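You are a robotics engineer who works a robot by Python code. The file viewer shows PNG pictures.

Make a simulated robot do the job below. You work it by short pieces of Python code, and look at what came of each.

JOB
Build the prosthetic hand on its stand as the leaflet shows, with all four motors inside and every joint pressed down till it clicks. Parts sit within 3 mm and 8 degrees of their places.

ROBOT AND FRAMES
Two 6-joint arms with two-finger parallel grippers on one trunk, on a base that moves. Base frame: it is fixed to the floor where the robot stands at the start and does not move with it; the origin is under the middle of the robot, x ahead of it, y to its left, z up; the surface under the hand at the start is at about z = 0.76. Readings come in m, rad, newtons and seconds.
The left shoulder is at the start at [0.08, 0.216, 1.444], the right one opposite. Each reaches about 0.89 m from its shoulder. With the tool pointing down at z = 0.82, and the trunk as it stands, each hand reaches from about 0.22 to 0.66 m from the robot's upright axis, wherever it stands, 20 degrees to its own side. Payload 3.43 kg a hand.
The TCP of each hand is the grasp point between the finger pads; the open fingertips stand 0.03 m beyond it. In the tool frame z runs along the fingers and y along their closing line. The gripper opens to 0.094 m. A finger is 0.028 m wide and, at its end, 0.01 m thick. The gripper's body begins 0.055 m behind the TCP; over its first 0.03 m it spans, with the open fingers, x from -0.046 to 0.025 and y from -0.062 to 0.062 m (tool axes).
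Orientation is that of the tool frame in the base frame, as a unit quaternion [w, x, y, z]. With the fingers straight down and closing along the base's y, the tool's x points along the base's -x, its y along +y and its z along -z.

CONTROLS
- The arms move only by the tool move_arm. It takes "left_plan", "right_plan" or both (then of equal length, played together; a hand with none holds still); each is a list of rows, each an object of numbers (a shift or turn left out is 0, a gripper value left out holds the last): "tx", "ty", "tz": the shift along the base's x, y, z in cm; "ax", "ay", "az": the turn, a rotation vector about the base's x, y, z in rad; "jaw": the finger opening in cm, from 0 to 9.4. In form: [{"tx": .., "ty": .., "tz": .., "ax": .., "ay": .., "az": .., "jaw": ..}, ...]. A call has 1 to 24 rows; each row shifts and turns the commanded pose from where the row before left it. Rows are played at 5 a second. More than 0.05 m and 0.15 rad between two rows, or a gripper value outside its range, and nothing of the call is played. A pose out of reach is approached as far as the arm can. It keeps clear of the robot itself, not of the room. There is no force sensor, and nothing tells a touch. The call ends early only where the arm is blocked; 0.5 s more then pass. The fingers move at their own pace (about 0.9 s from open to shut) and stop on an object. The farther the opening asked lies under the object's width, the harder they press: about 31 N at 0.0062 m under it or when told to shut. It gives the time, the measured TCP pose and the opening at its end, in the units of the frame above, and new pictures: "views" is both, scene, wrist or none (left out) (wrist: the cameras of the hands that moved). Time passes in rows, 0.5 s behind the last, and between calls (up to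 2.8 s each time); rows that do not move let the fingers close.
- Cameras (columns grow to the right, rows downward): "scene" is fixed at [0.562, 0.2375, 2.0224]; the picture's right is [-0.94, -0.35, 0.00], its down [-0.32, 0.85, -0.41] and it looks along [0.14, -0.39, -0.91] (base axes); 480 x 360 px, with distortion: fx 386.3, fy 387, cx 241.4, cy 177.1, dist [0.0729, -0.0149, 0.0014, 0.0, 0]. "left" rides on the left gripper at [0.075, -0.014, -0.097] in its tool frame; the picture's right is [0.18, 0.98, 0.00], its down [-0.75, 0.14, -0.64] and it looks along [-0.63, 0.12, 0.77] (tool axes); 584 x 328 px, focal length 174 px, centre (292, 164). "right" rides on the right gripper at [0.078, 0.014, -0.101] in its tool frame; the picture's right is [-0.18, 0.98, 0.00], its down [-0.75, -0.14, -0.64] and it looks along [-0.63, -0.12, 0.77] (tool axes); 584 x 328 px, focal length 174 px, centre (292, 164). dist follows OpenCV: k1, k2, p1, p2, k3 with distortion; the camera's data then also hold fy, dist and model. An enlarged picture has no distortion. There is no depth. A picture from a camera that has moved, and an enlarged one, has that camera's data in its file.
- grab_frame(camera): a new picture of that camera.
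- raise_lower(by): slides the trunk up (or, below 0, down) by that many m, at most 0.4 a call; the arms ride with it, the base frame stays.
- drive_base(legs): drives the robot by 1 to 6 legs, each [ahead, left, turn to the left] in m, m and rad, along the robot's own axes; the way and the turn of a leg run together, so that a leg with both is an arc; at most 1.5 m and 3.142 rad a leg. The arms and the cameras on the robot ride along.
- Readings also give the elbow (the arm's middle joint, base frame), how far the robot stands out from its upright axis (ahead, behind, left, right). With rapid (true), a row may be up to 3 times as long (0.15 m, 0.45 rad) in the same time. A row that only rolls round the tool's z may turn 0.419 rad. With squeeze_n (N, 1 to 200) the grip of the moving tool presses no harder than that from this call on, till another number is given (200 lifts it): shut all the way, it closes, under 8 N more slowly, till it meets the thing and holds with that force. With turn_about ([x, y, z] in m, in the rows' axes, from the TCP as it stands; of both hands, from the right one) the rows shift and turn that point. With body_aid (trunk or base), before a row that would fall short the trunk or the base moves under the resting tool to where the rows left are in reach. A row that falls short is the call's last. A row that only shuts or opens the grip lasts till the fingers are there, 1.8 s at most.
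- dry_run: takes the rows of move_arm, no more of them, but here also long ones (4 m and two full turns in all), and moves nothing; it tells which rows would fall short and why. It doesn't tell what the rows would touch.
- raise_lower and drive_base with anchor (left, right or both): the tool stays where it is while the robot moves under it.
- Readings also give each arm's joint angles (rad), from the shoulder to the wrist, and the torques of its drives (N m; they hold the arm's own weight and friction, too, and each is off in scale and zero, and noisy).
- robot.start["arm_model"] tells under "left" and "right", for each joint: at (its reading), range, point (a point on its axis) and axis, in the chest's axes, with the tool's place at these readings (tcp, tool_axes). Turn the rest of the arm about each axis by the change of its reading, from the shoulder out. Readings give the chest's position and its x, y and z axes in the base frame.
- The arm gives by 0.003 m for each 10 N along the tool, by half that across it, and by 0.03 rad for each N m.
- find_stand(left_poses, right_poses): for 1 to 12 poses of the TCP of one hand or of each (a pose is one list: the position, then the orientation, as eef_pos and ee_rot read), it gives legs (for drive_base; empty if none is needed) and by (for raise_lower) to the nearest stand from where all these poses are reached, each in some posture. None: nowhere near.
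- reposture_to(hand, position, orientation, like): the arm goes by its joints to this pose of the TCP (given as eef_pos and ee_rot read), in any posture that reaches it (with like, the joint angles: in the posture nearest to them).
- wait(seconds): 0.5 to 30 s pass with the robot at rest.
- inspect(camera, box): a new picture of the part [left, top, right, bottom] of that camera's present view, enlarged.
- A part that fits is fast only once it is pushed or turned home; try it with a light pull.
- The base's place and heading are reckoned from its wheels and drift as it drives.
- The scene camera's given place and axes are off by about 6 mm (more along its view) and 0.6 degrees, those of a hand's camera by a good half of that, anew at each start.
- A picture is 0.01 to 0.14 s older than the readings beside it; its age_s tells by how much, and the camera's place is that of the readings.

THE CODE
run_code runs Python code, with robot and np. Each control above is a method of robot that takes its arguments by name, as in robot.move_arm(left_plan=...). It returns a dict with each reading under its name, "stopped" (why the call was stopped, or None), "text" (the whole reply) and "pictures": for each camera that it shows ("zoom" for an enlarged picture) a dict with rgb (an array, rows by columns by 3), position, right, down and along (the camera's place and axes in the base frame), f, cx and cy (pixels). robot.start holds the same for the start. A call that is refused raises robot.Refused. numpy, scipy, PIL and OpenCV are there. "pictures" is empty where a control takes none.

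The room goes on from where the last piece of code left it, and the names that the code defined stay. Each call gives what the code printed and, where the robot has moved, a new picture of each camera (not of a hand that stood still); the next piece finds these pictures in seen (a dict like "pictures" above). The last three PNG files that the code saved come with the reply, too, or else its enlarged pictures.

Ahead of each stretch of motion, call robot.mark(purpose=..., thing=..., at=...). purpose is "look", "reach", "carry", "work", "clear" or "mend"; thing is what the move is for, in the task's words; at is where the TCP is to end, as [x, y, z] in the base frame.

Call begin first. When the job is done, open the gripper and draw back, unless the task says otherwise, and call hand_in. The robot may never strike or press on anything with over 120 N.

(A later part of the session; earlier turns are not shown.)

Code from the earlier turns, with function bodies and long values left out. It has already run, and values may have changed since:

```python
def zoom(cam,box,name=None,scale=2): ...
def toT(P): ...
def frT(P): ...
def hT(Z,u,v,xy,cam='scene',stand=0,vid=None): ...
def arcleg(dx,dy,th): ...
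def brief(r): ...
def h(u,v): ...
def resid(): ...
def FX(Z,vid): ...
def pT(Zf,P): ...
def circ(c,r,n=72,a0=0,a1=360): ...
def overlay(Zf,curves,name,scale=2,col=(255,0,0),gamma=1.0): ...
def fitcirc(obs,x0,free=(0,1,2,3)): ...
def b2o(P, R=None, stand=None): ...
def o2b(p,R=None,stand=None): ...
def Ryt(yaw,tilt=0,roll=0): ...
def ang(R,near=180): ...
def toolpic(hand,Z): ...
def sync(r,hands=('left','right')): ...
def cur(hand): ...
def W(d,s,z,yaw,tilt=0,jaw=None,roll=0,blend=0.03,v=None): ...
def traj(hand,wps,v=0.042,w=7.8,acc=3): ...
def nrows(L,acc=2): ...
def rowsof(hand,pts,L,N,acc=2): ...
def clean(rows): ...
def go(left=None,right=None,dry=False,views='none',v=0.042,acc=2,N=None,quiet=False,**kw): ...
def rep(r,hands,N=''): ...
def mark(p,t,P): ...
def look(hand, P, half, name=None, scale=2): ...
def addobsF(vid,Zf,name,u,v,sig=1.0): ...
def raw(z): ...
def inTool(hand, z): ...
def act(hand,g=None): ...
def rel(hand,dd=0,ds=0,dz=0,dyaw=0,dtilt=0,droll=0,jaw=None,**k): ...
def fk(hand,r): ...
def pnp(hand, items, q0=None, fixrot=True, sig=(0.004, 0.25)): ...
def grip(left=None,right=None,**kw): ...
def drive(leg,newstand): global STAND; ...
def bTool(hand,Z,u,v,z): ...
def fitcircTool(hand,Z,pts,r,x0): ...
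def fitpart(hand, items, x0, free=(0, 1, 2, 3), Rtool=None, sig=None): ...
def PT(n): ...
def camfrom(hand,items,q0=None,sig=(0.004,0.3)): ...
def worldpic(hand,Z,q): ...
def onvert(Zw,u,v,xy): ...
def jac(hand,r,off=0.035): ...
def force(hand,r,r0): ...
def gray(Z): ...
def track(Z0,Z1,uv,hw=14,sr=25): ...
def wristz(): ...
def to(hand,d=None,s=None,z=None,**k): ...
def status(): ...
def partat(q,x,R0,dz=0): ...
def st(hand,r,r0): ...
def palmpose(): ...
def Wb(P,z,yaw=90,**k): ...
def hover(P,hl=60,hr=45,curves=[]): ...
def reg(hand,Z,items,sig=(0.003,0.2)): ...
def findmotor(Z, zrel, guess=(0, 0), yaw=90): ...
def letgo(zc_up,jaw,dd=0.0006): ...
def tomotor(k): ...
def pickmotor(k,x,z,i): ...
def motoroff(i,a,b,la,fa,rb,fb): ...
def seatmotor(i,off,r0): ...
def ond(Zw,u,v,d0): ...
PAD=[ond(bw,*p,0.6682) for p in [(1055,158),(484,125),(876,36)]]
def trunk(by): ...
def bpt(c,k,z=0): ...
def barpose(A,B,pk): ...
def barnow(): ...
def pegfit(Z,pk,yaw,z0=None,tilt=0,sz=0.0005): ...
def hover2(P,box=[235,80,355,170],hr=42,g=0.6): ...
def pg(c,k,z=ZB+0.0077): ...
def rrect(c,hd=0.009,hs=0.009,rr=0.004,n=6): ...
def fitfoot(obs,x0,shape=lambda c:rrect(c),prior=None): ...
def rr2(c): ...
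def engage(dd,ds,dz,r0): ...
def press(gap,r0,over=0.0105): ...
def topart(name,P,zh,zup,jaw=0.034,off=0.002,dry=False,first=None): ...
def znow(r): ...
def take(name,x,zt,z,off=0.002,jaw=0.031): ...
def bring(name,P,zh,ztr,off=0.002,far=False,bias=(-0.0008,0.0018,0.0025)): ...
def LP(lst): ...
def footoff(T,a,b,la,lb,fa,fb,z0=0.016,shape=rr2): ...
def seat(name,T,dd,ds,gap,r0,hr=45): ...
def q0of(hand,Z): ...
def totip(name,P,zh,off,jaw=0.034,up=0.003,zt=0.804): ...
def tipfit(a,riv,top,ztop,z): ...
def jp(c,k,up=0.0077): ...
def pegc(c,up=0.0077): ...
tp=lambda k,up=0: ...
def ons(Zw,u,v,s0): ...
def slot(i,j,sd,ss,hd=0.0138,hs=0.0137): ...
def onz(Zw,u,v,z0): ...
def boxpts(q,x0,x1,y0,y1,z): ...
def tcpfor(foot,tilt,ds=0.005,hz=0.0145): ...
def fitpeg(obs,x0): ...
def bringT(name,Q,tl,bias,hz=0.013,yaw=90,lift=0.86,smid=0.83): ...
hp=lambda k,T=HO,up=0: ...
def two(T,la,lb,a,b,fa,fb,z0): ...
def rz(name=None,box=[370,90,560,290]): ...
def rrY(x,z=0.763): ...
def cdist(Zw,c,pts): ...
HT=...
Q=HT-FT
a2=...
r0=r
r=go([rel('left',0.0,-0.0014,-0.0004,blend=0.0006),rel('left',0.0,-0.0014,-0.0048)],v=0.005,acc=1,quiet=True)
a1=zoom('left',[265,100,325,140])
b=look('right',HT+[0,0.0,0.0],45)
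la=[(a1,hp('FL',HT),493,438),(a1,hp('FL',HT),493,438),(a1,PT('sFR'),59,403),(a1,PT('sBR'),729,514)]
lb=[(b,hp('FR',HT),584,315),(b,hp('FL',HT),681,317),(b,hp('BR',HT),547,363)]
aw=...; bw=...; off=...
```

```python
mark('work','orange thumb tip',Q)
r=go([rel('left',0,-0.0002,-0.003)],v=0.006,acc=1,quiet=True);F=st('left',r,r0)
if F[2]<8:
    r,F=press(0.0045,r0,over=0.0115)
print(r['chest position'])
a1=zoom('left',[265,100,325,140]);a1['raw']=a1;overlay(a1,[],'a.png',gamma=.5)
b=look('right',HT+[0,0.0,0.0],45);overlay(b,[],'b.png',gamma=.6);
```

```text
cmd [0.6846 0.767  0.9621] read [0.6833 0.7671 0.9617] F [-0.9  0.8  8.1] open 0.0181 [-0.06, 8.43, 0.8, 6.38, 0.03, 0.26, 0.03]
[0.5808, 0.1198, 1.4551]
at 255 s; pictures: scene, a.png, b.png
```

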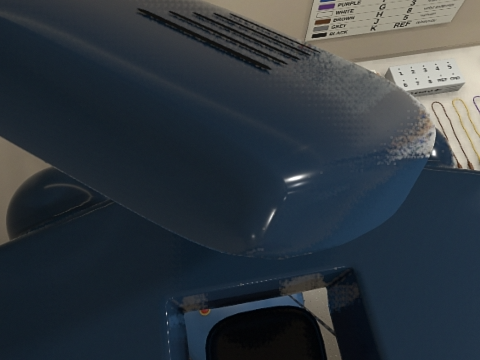

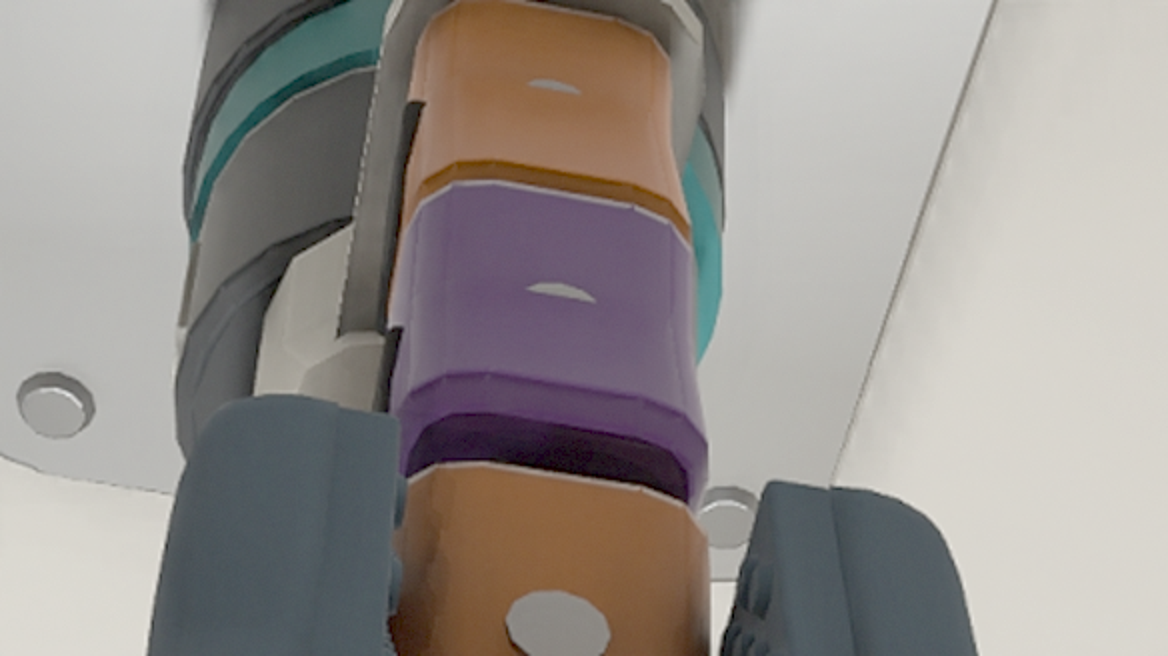

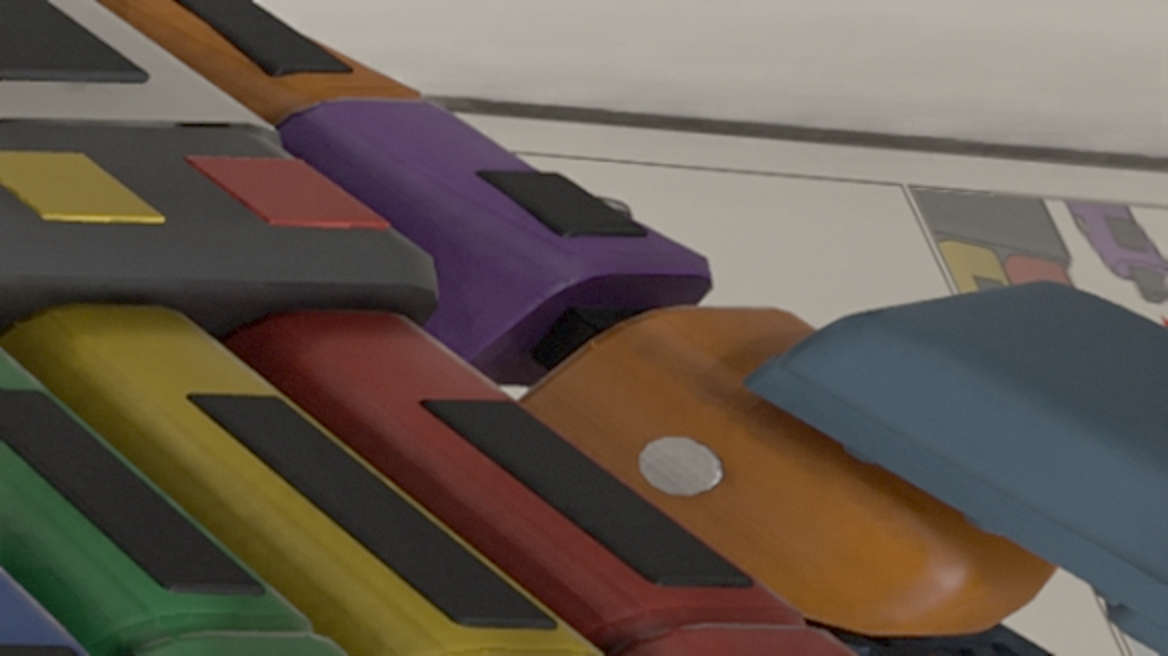

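```python
r,F=press(0.003,r0,over=0.0108)
print(r['chest position'])
a1=zoom('left',[265,100,325,140]);a1['raw']=a1;overlay(a1,[],'a.png',gamma=.5)
b=look('right',HT+[0,0.0,0.0],45);overlay(b,[],'b.png',gamma=.6);
```

```text
cmd [0.6836 0.767  0.9483] read [0.683  0.7675 0.9559] F [-1.7  1.8 26.1] open 0.0181 [-0.09, 3.28, -0.25, -0.59, -0.6, 0.25, -0.07]
[0.58, 0.1226, 1.4548]
at 256 s; pictures: scene, left, a.png, b.png
```

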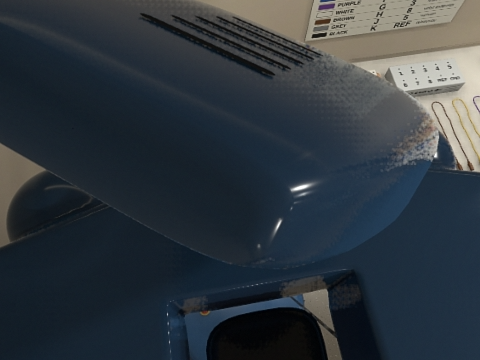

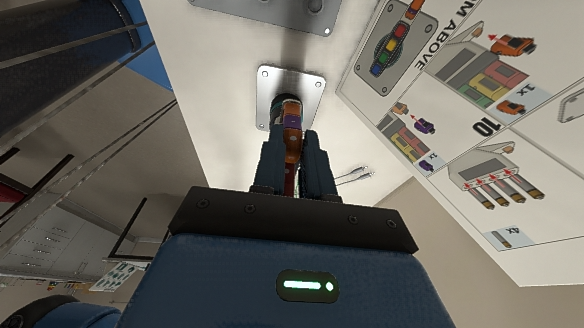

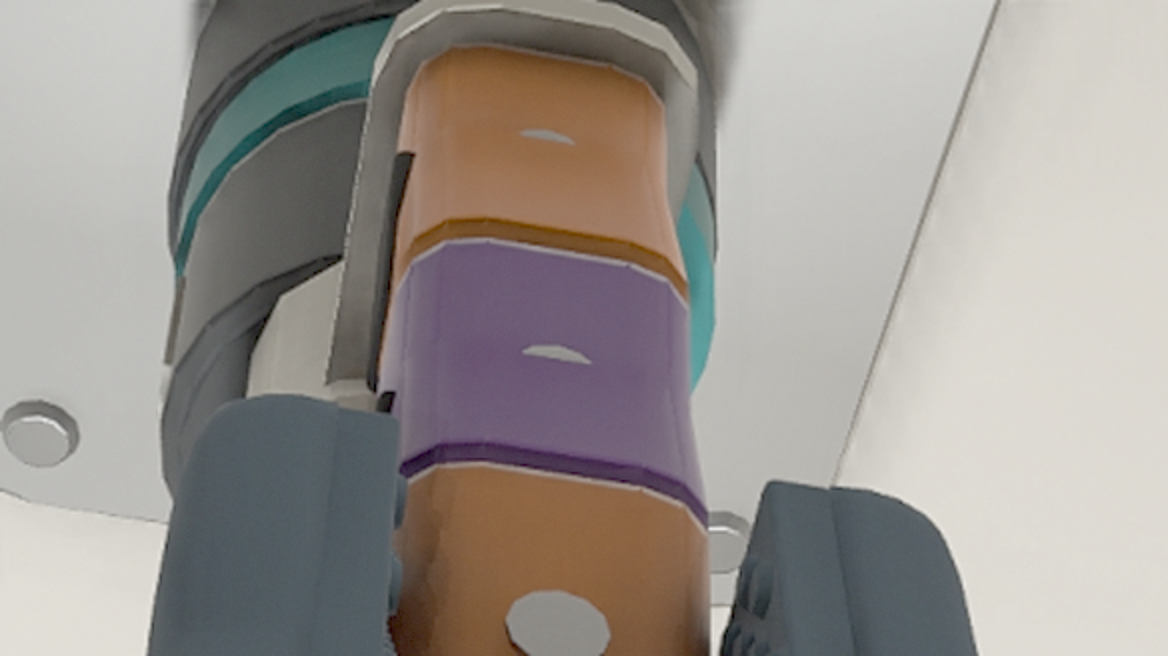

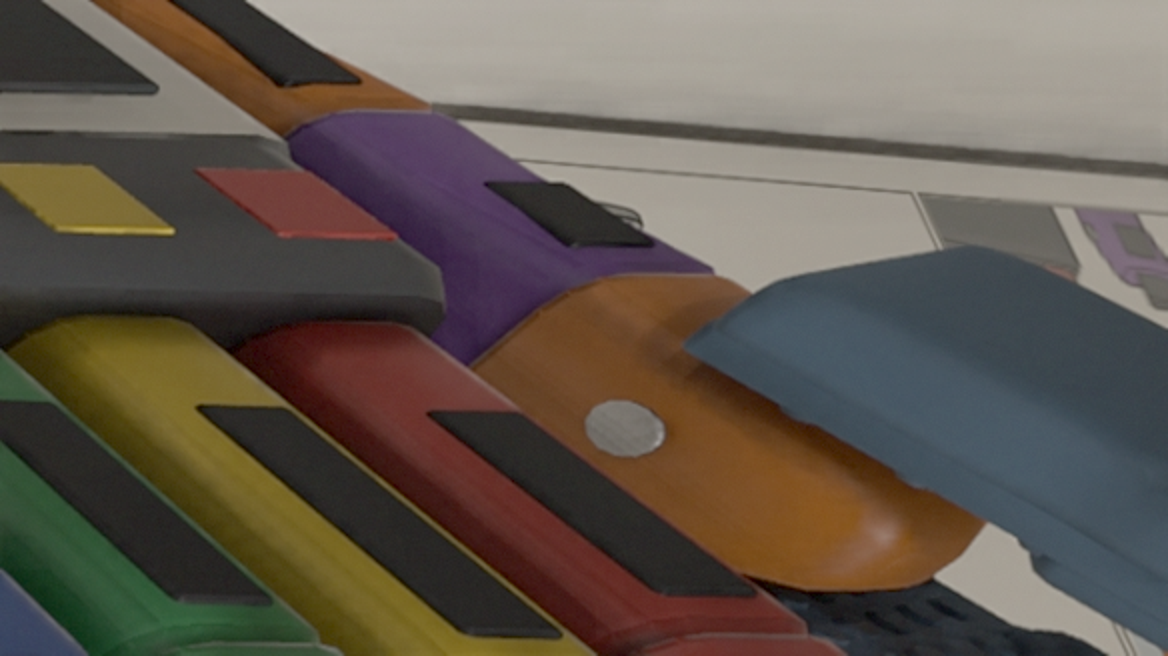

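```python
r=go([rel('left',0,0,-0.002)],v=0.006,acc=1,quiet=True);F=st('left',r,r0)
mark('clear','orange thumb tip',Q)
letgo(0.0112,0.034,0.0007)
a1=zoom('left',[255,90,335,170]);a1['raw']=a1;overlay(a1,[],'a.png',gamma=.5)
b=look('right',HT+[0,0.0,0.0],45);overlay(b,[],'b.png',gamma=.6);print(cur('left'),cur('right'))
```

```text
cmd [0.6836 0.767  0.9463] read [0.6829 0.7672 0.9549] F [-3.1  1.  25.7] open 0.0182 [-0.14, 3.81, 0.52, 0.12, -0.8, 0.61, -0.03]
left opening 0.034 t 258.6 None
[ 0.6843  0.767   0.9575 90.     12.      0.      0.034 ] [  0.6     0.45    0.983 192.      0.      0.      0.048]
at 259 s; pictures: scene, left, a.png, b.png
```

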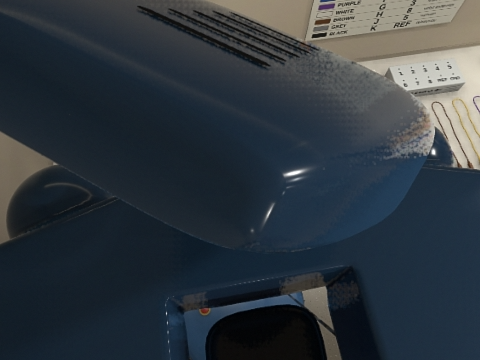

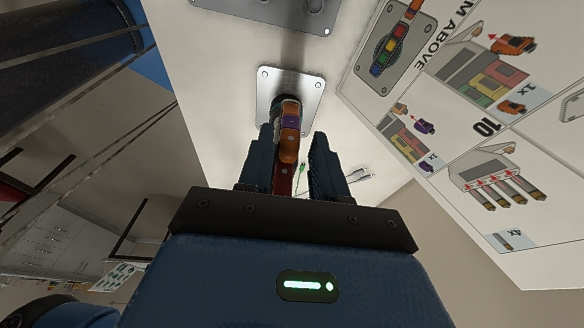

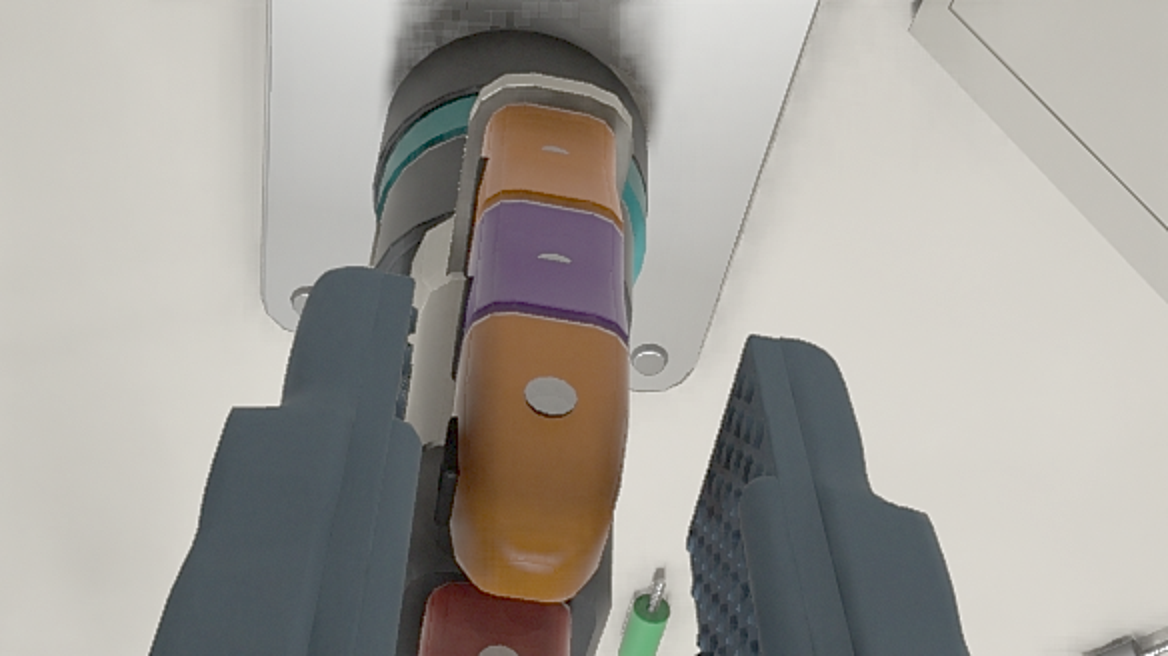

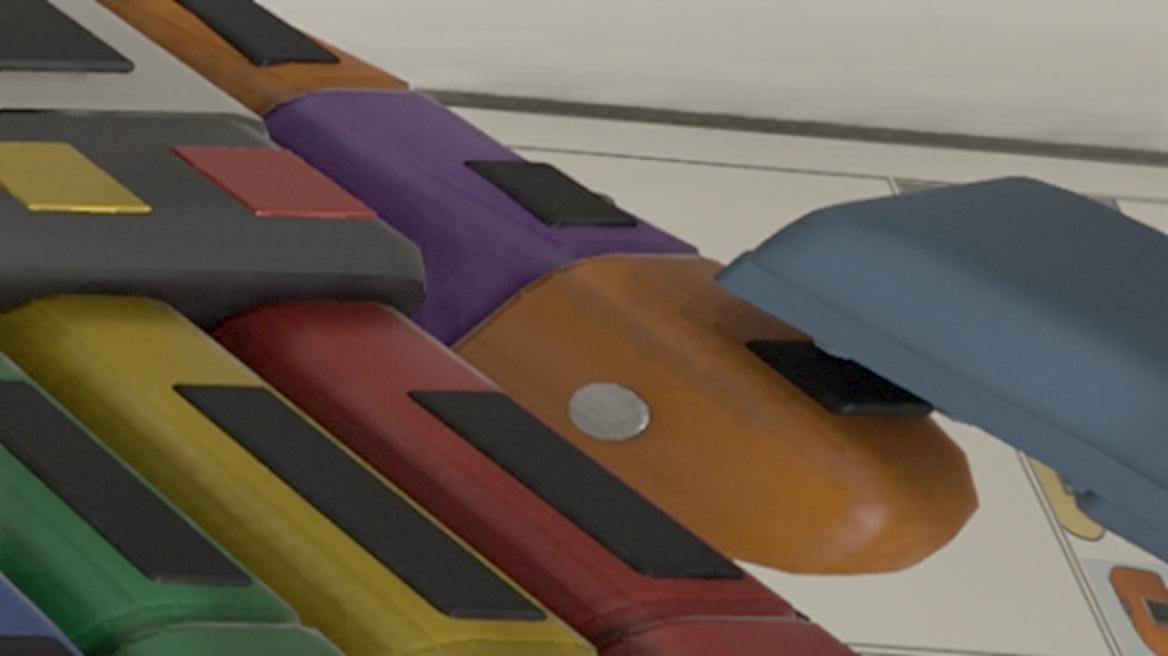

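```python
c=cur('left');mark('clear','prosthetic hand',[0.58,0.89,0.97])
wl=[W(c[0],c[1]+0.06,c[2]+0.004,90,14,jaw=0.045,blend=0.025),W(0.585,0.89,0.955,105,18,jaw=0.06)]
d=go(wl,dry=True)
if 'every row' in d['text']:
    r=go(wl,v=0.036)
    a=look('left',np.array([0.684,0.70,0.89]),130);overlay(a,[],'a.png',gamma=.6)
    b=zoom('right',[365,85,584,275]);b['raw']=b;overlay(b,[],'b.png',gamma=.6)
```

```text
7 rows; every row is in reach
left 7 t 260.4 at [0.5847 0.8894 0.952 ] [104.8  18.2  -0.1] err mm [-0.3 -0.6 -3. ] open 0.0593 chest z 1.4536 
   q [0.45, 0.005, 0.0, 1.852, 0.328, -1.901, -1.672] tq [-0.62, 6.6, 0.46, 9.85, 0.22, -0.06, -0.03]
at 260 s; pictures: scene, left, a.png, b.png
```

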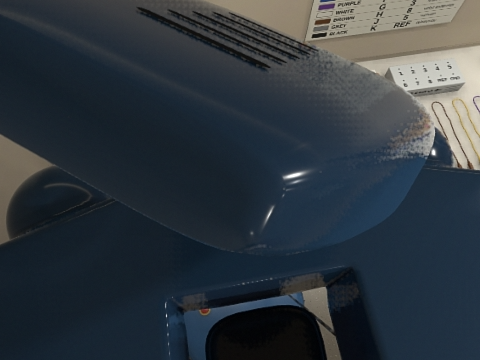

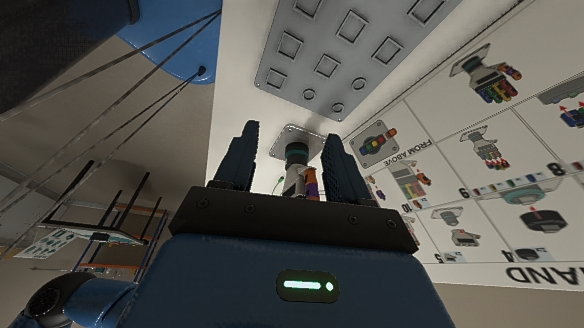

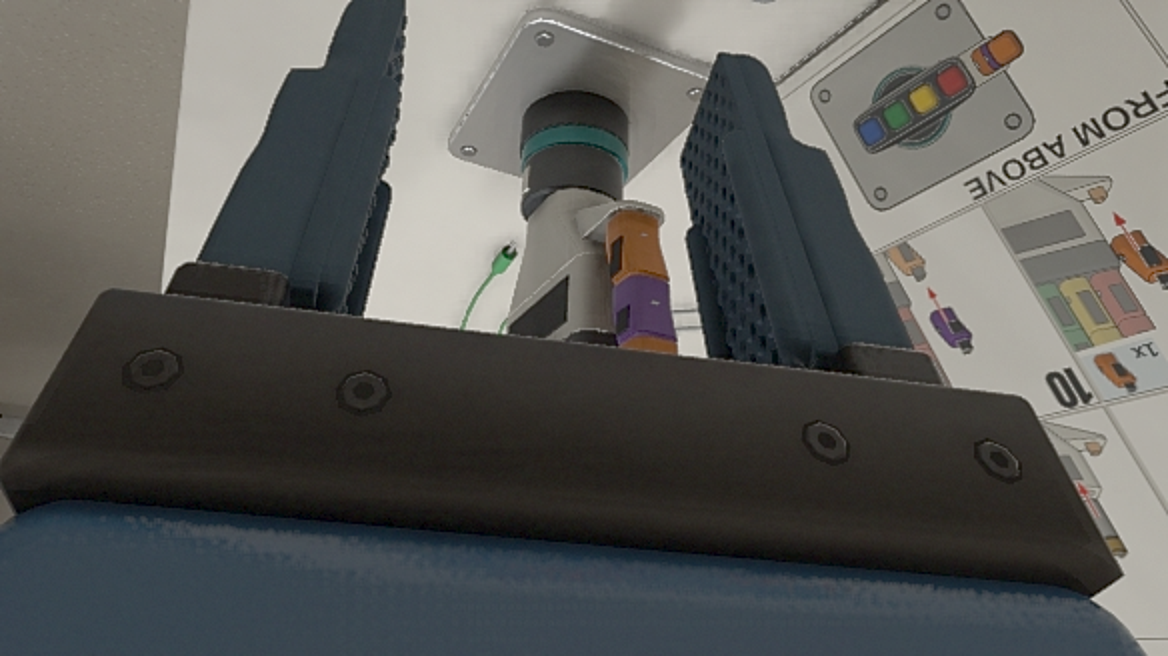

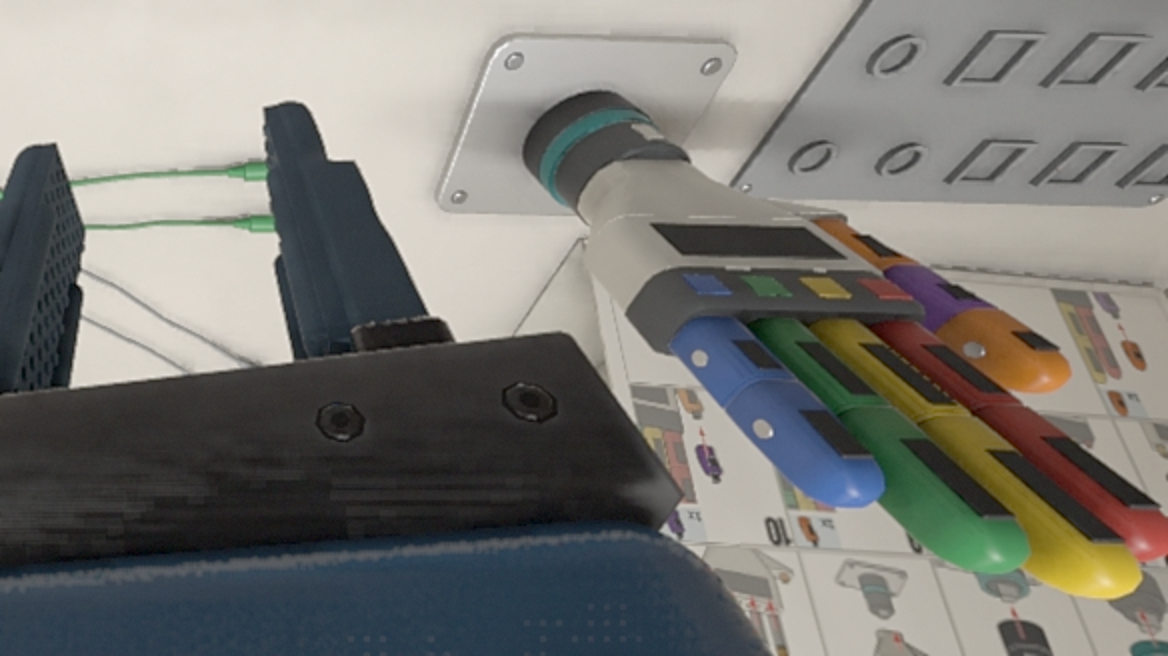

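```python
z1=zoom('right',[385,100,465,160]);overlay(z1,[],'a.png',gamma=.55)
z2=zoom('right',[425,155,535,230]);overlay(z2,[],'b.png',gamma=.55)
z3=zoom('left',[265,135,345,205]);overlay(z3,[],'c.png',gamma=.5);
```

```text
at 260 s; pictures: a.png, b.png, c.png
```

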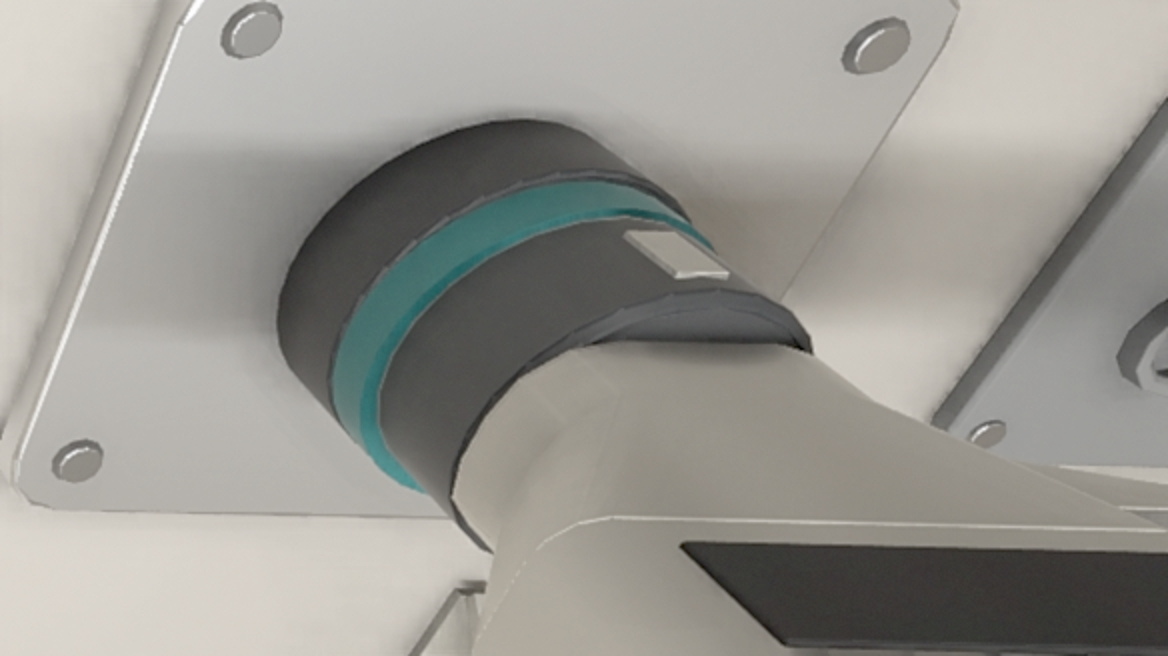

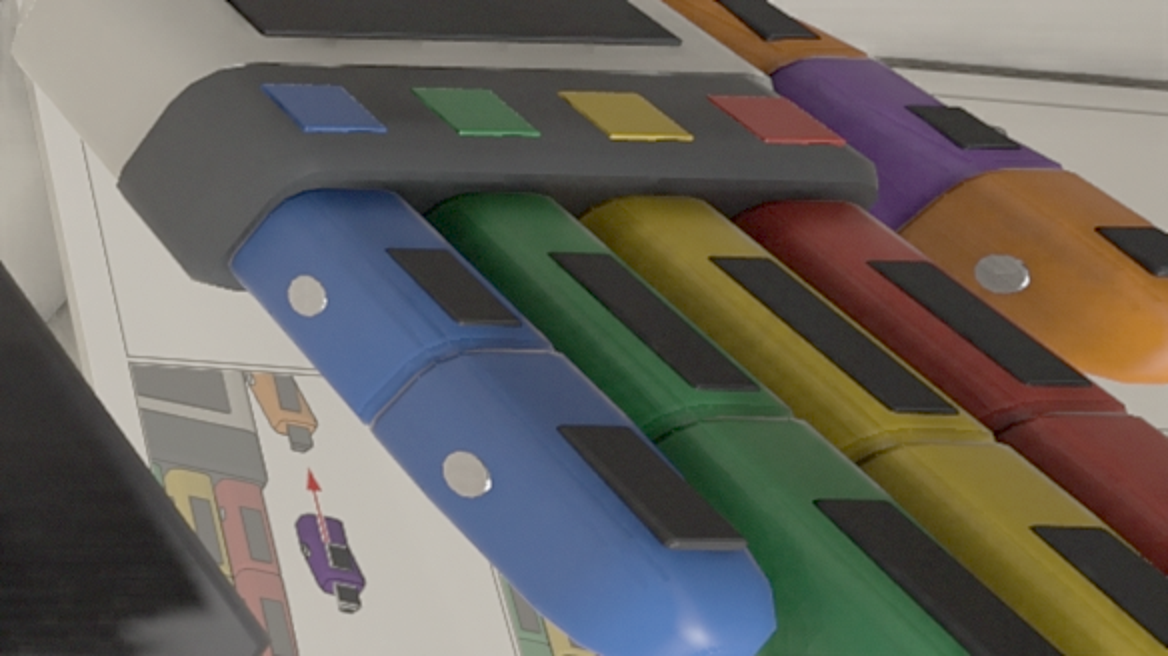

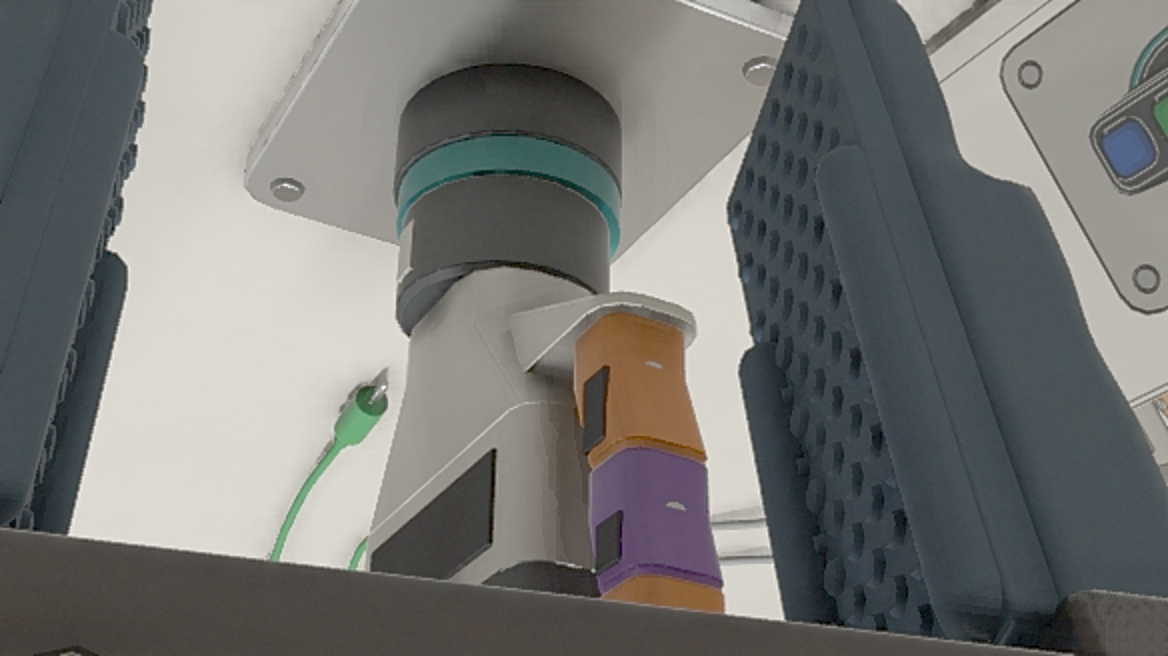

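Request:
hand_in()

```text
Handed in.
```

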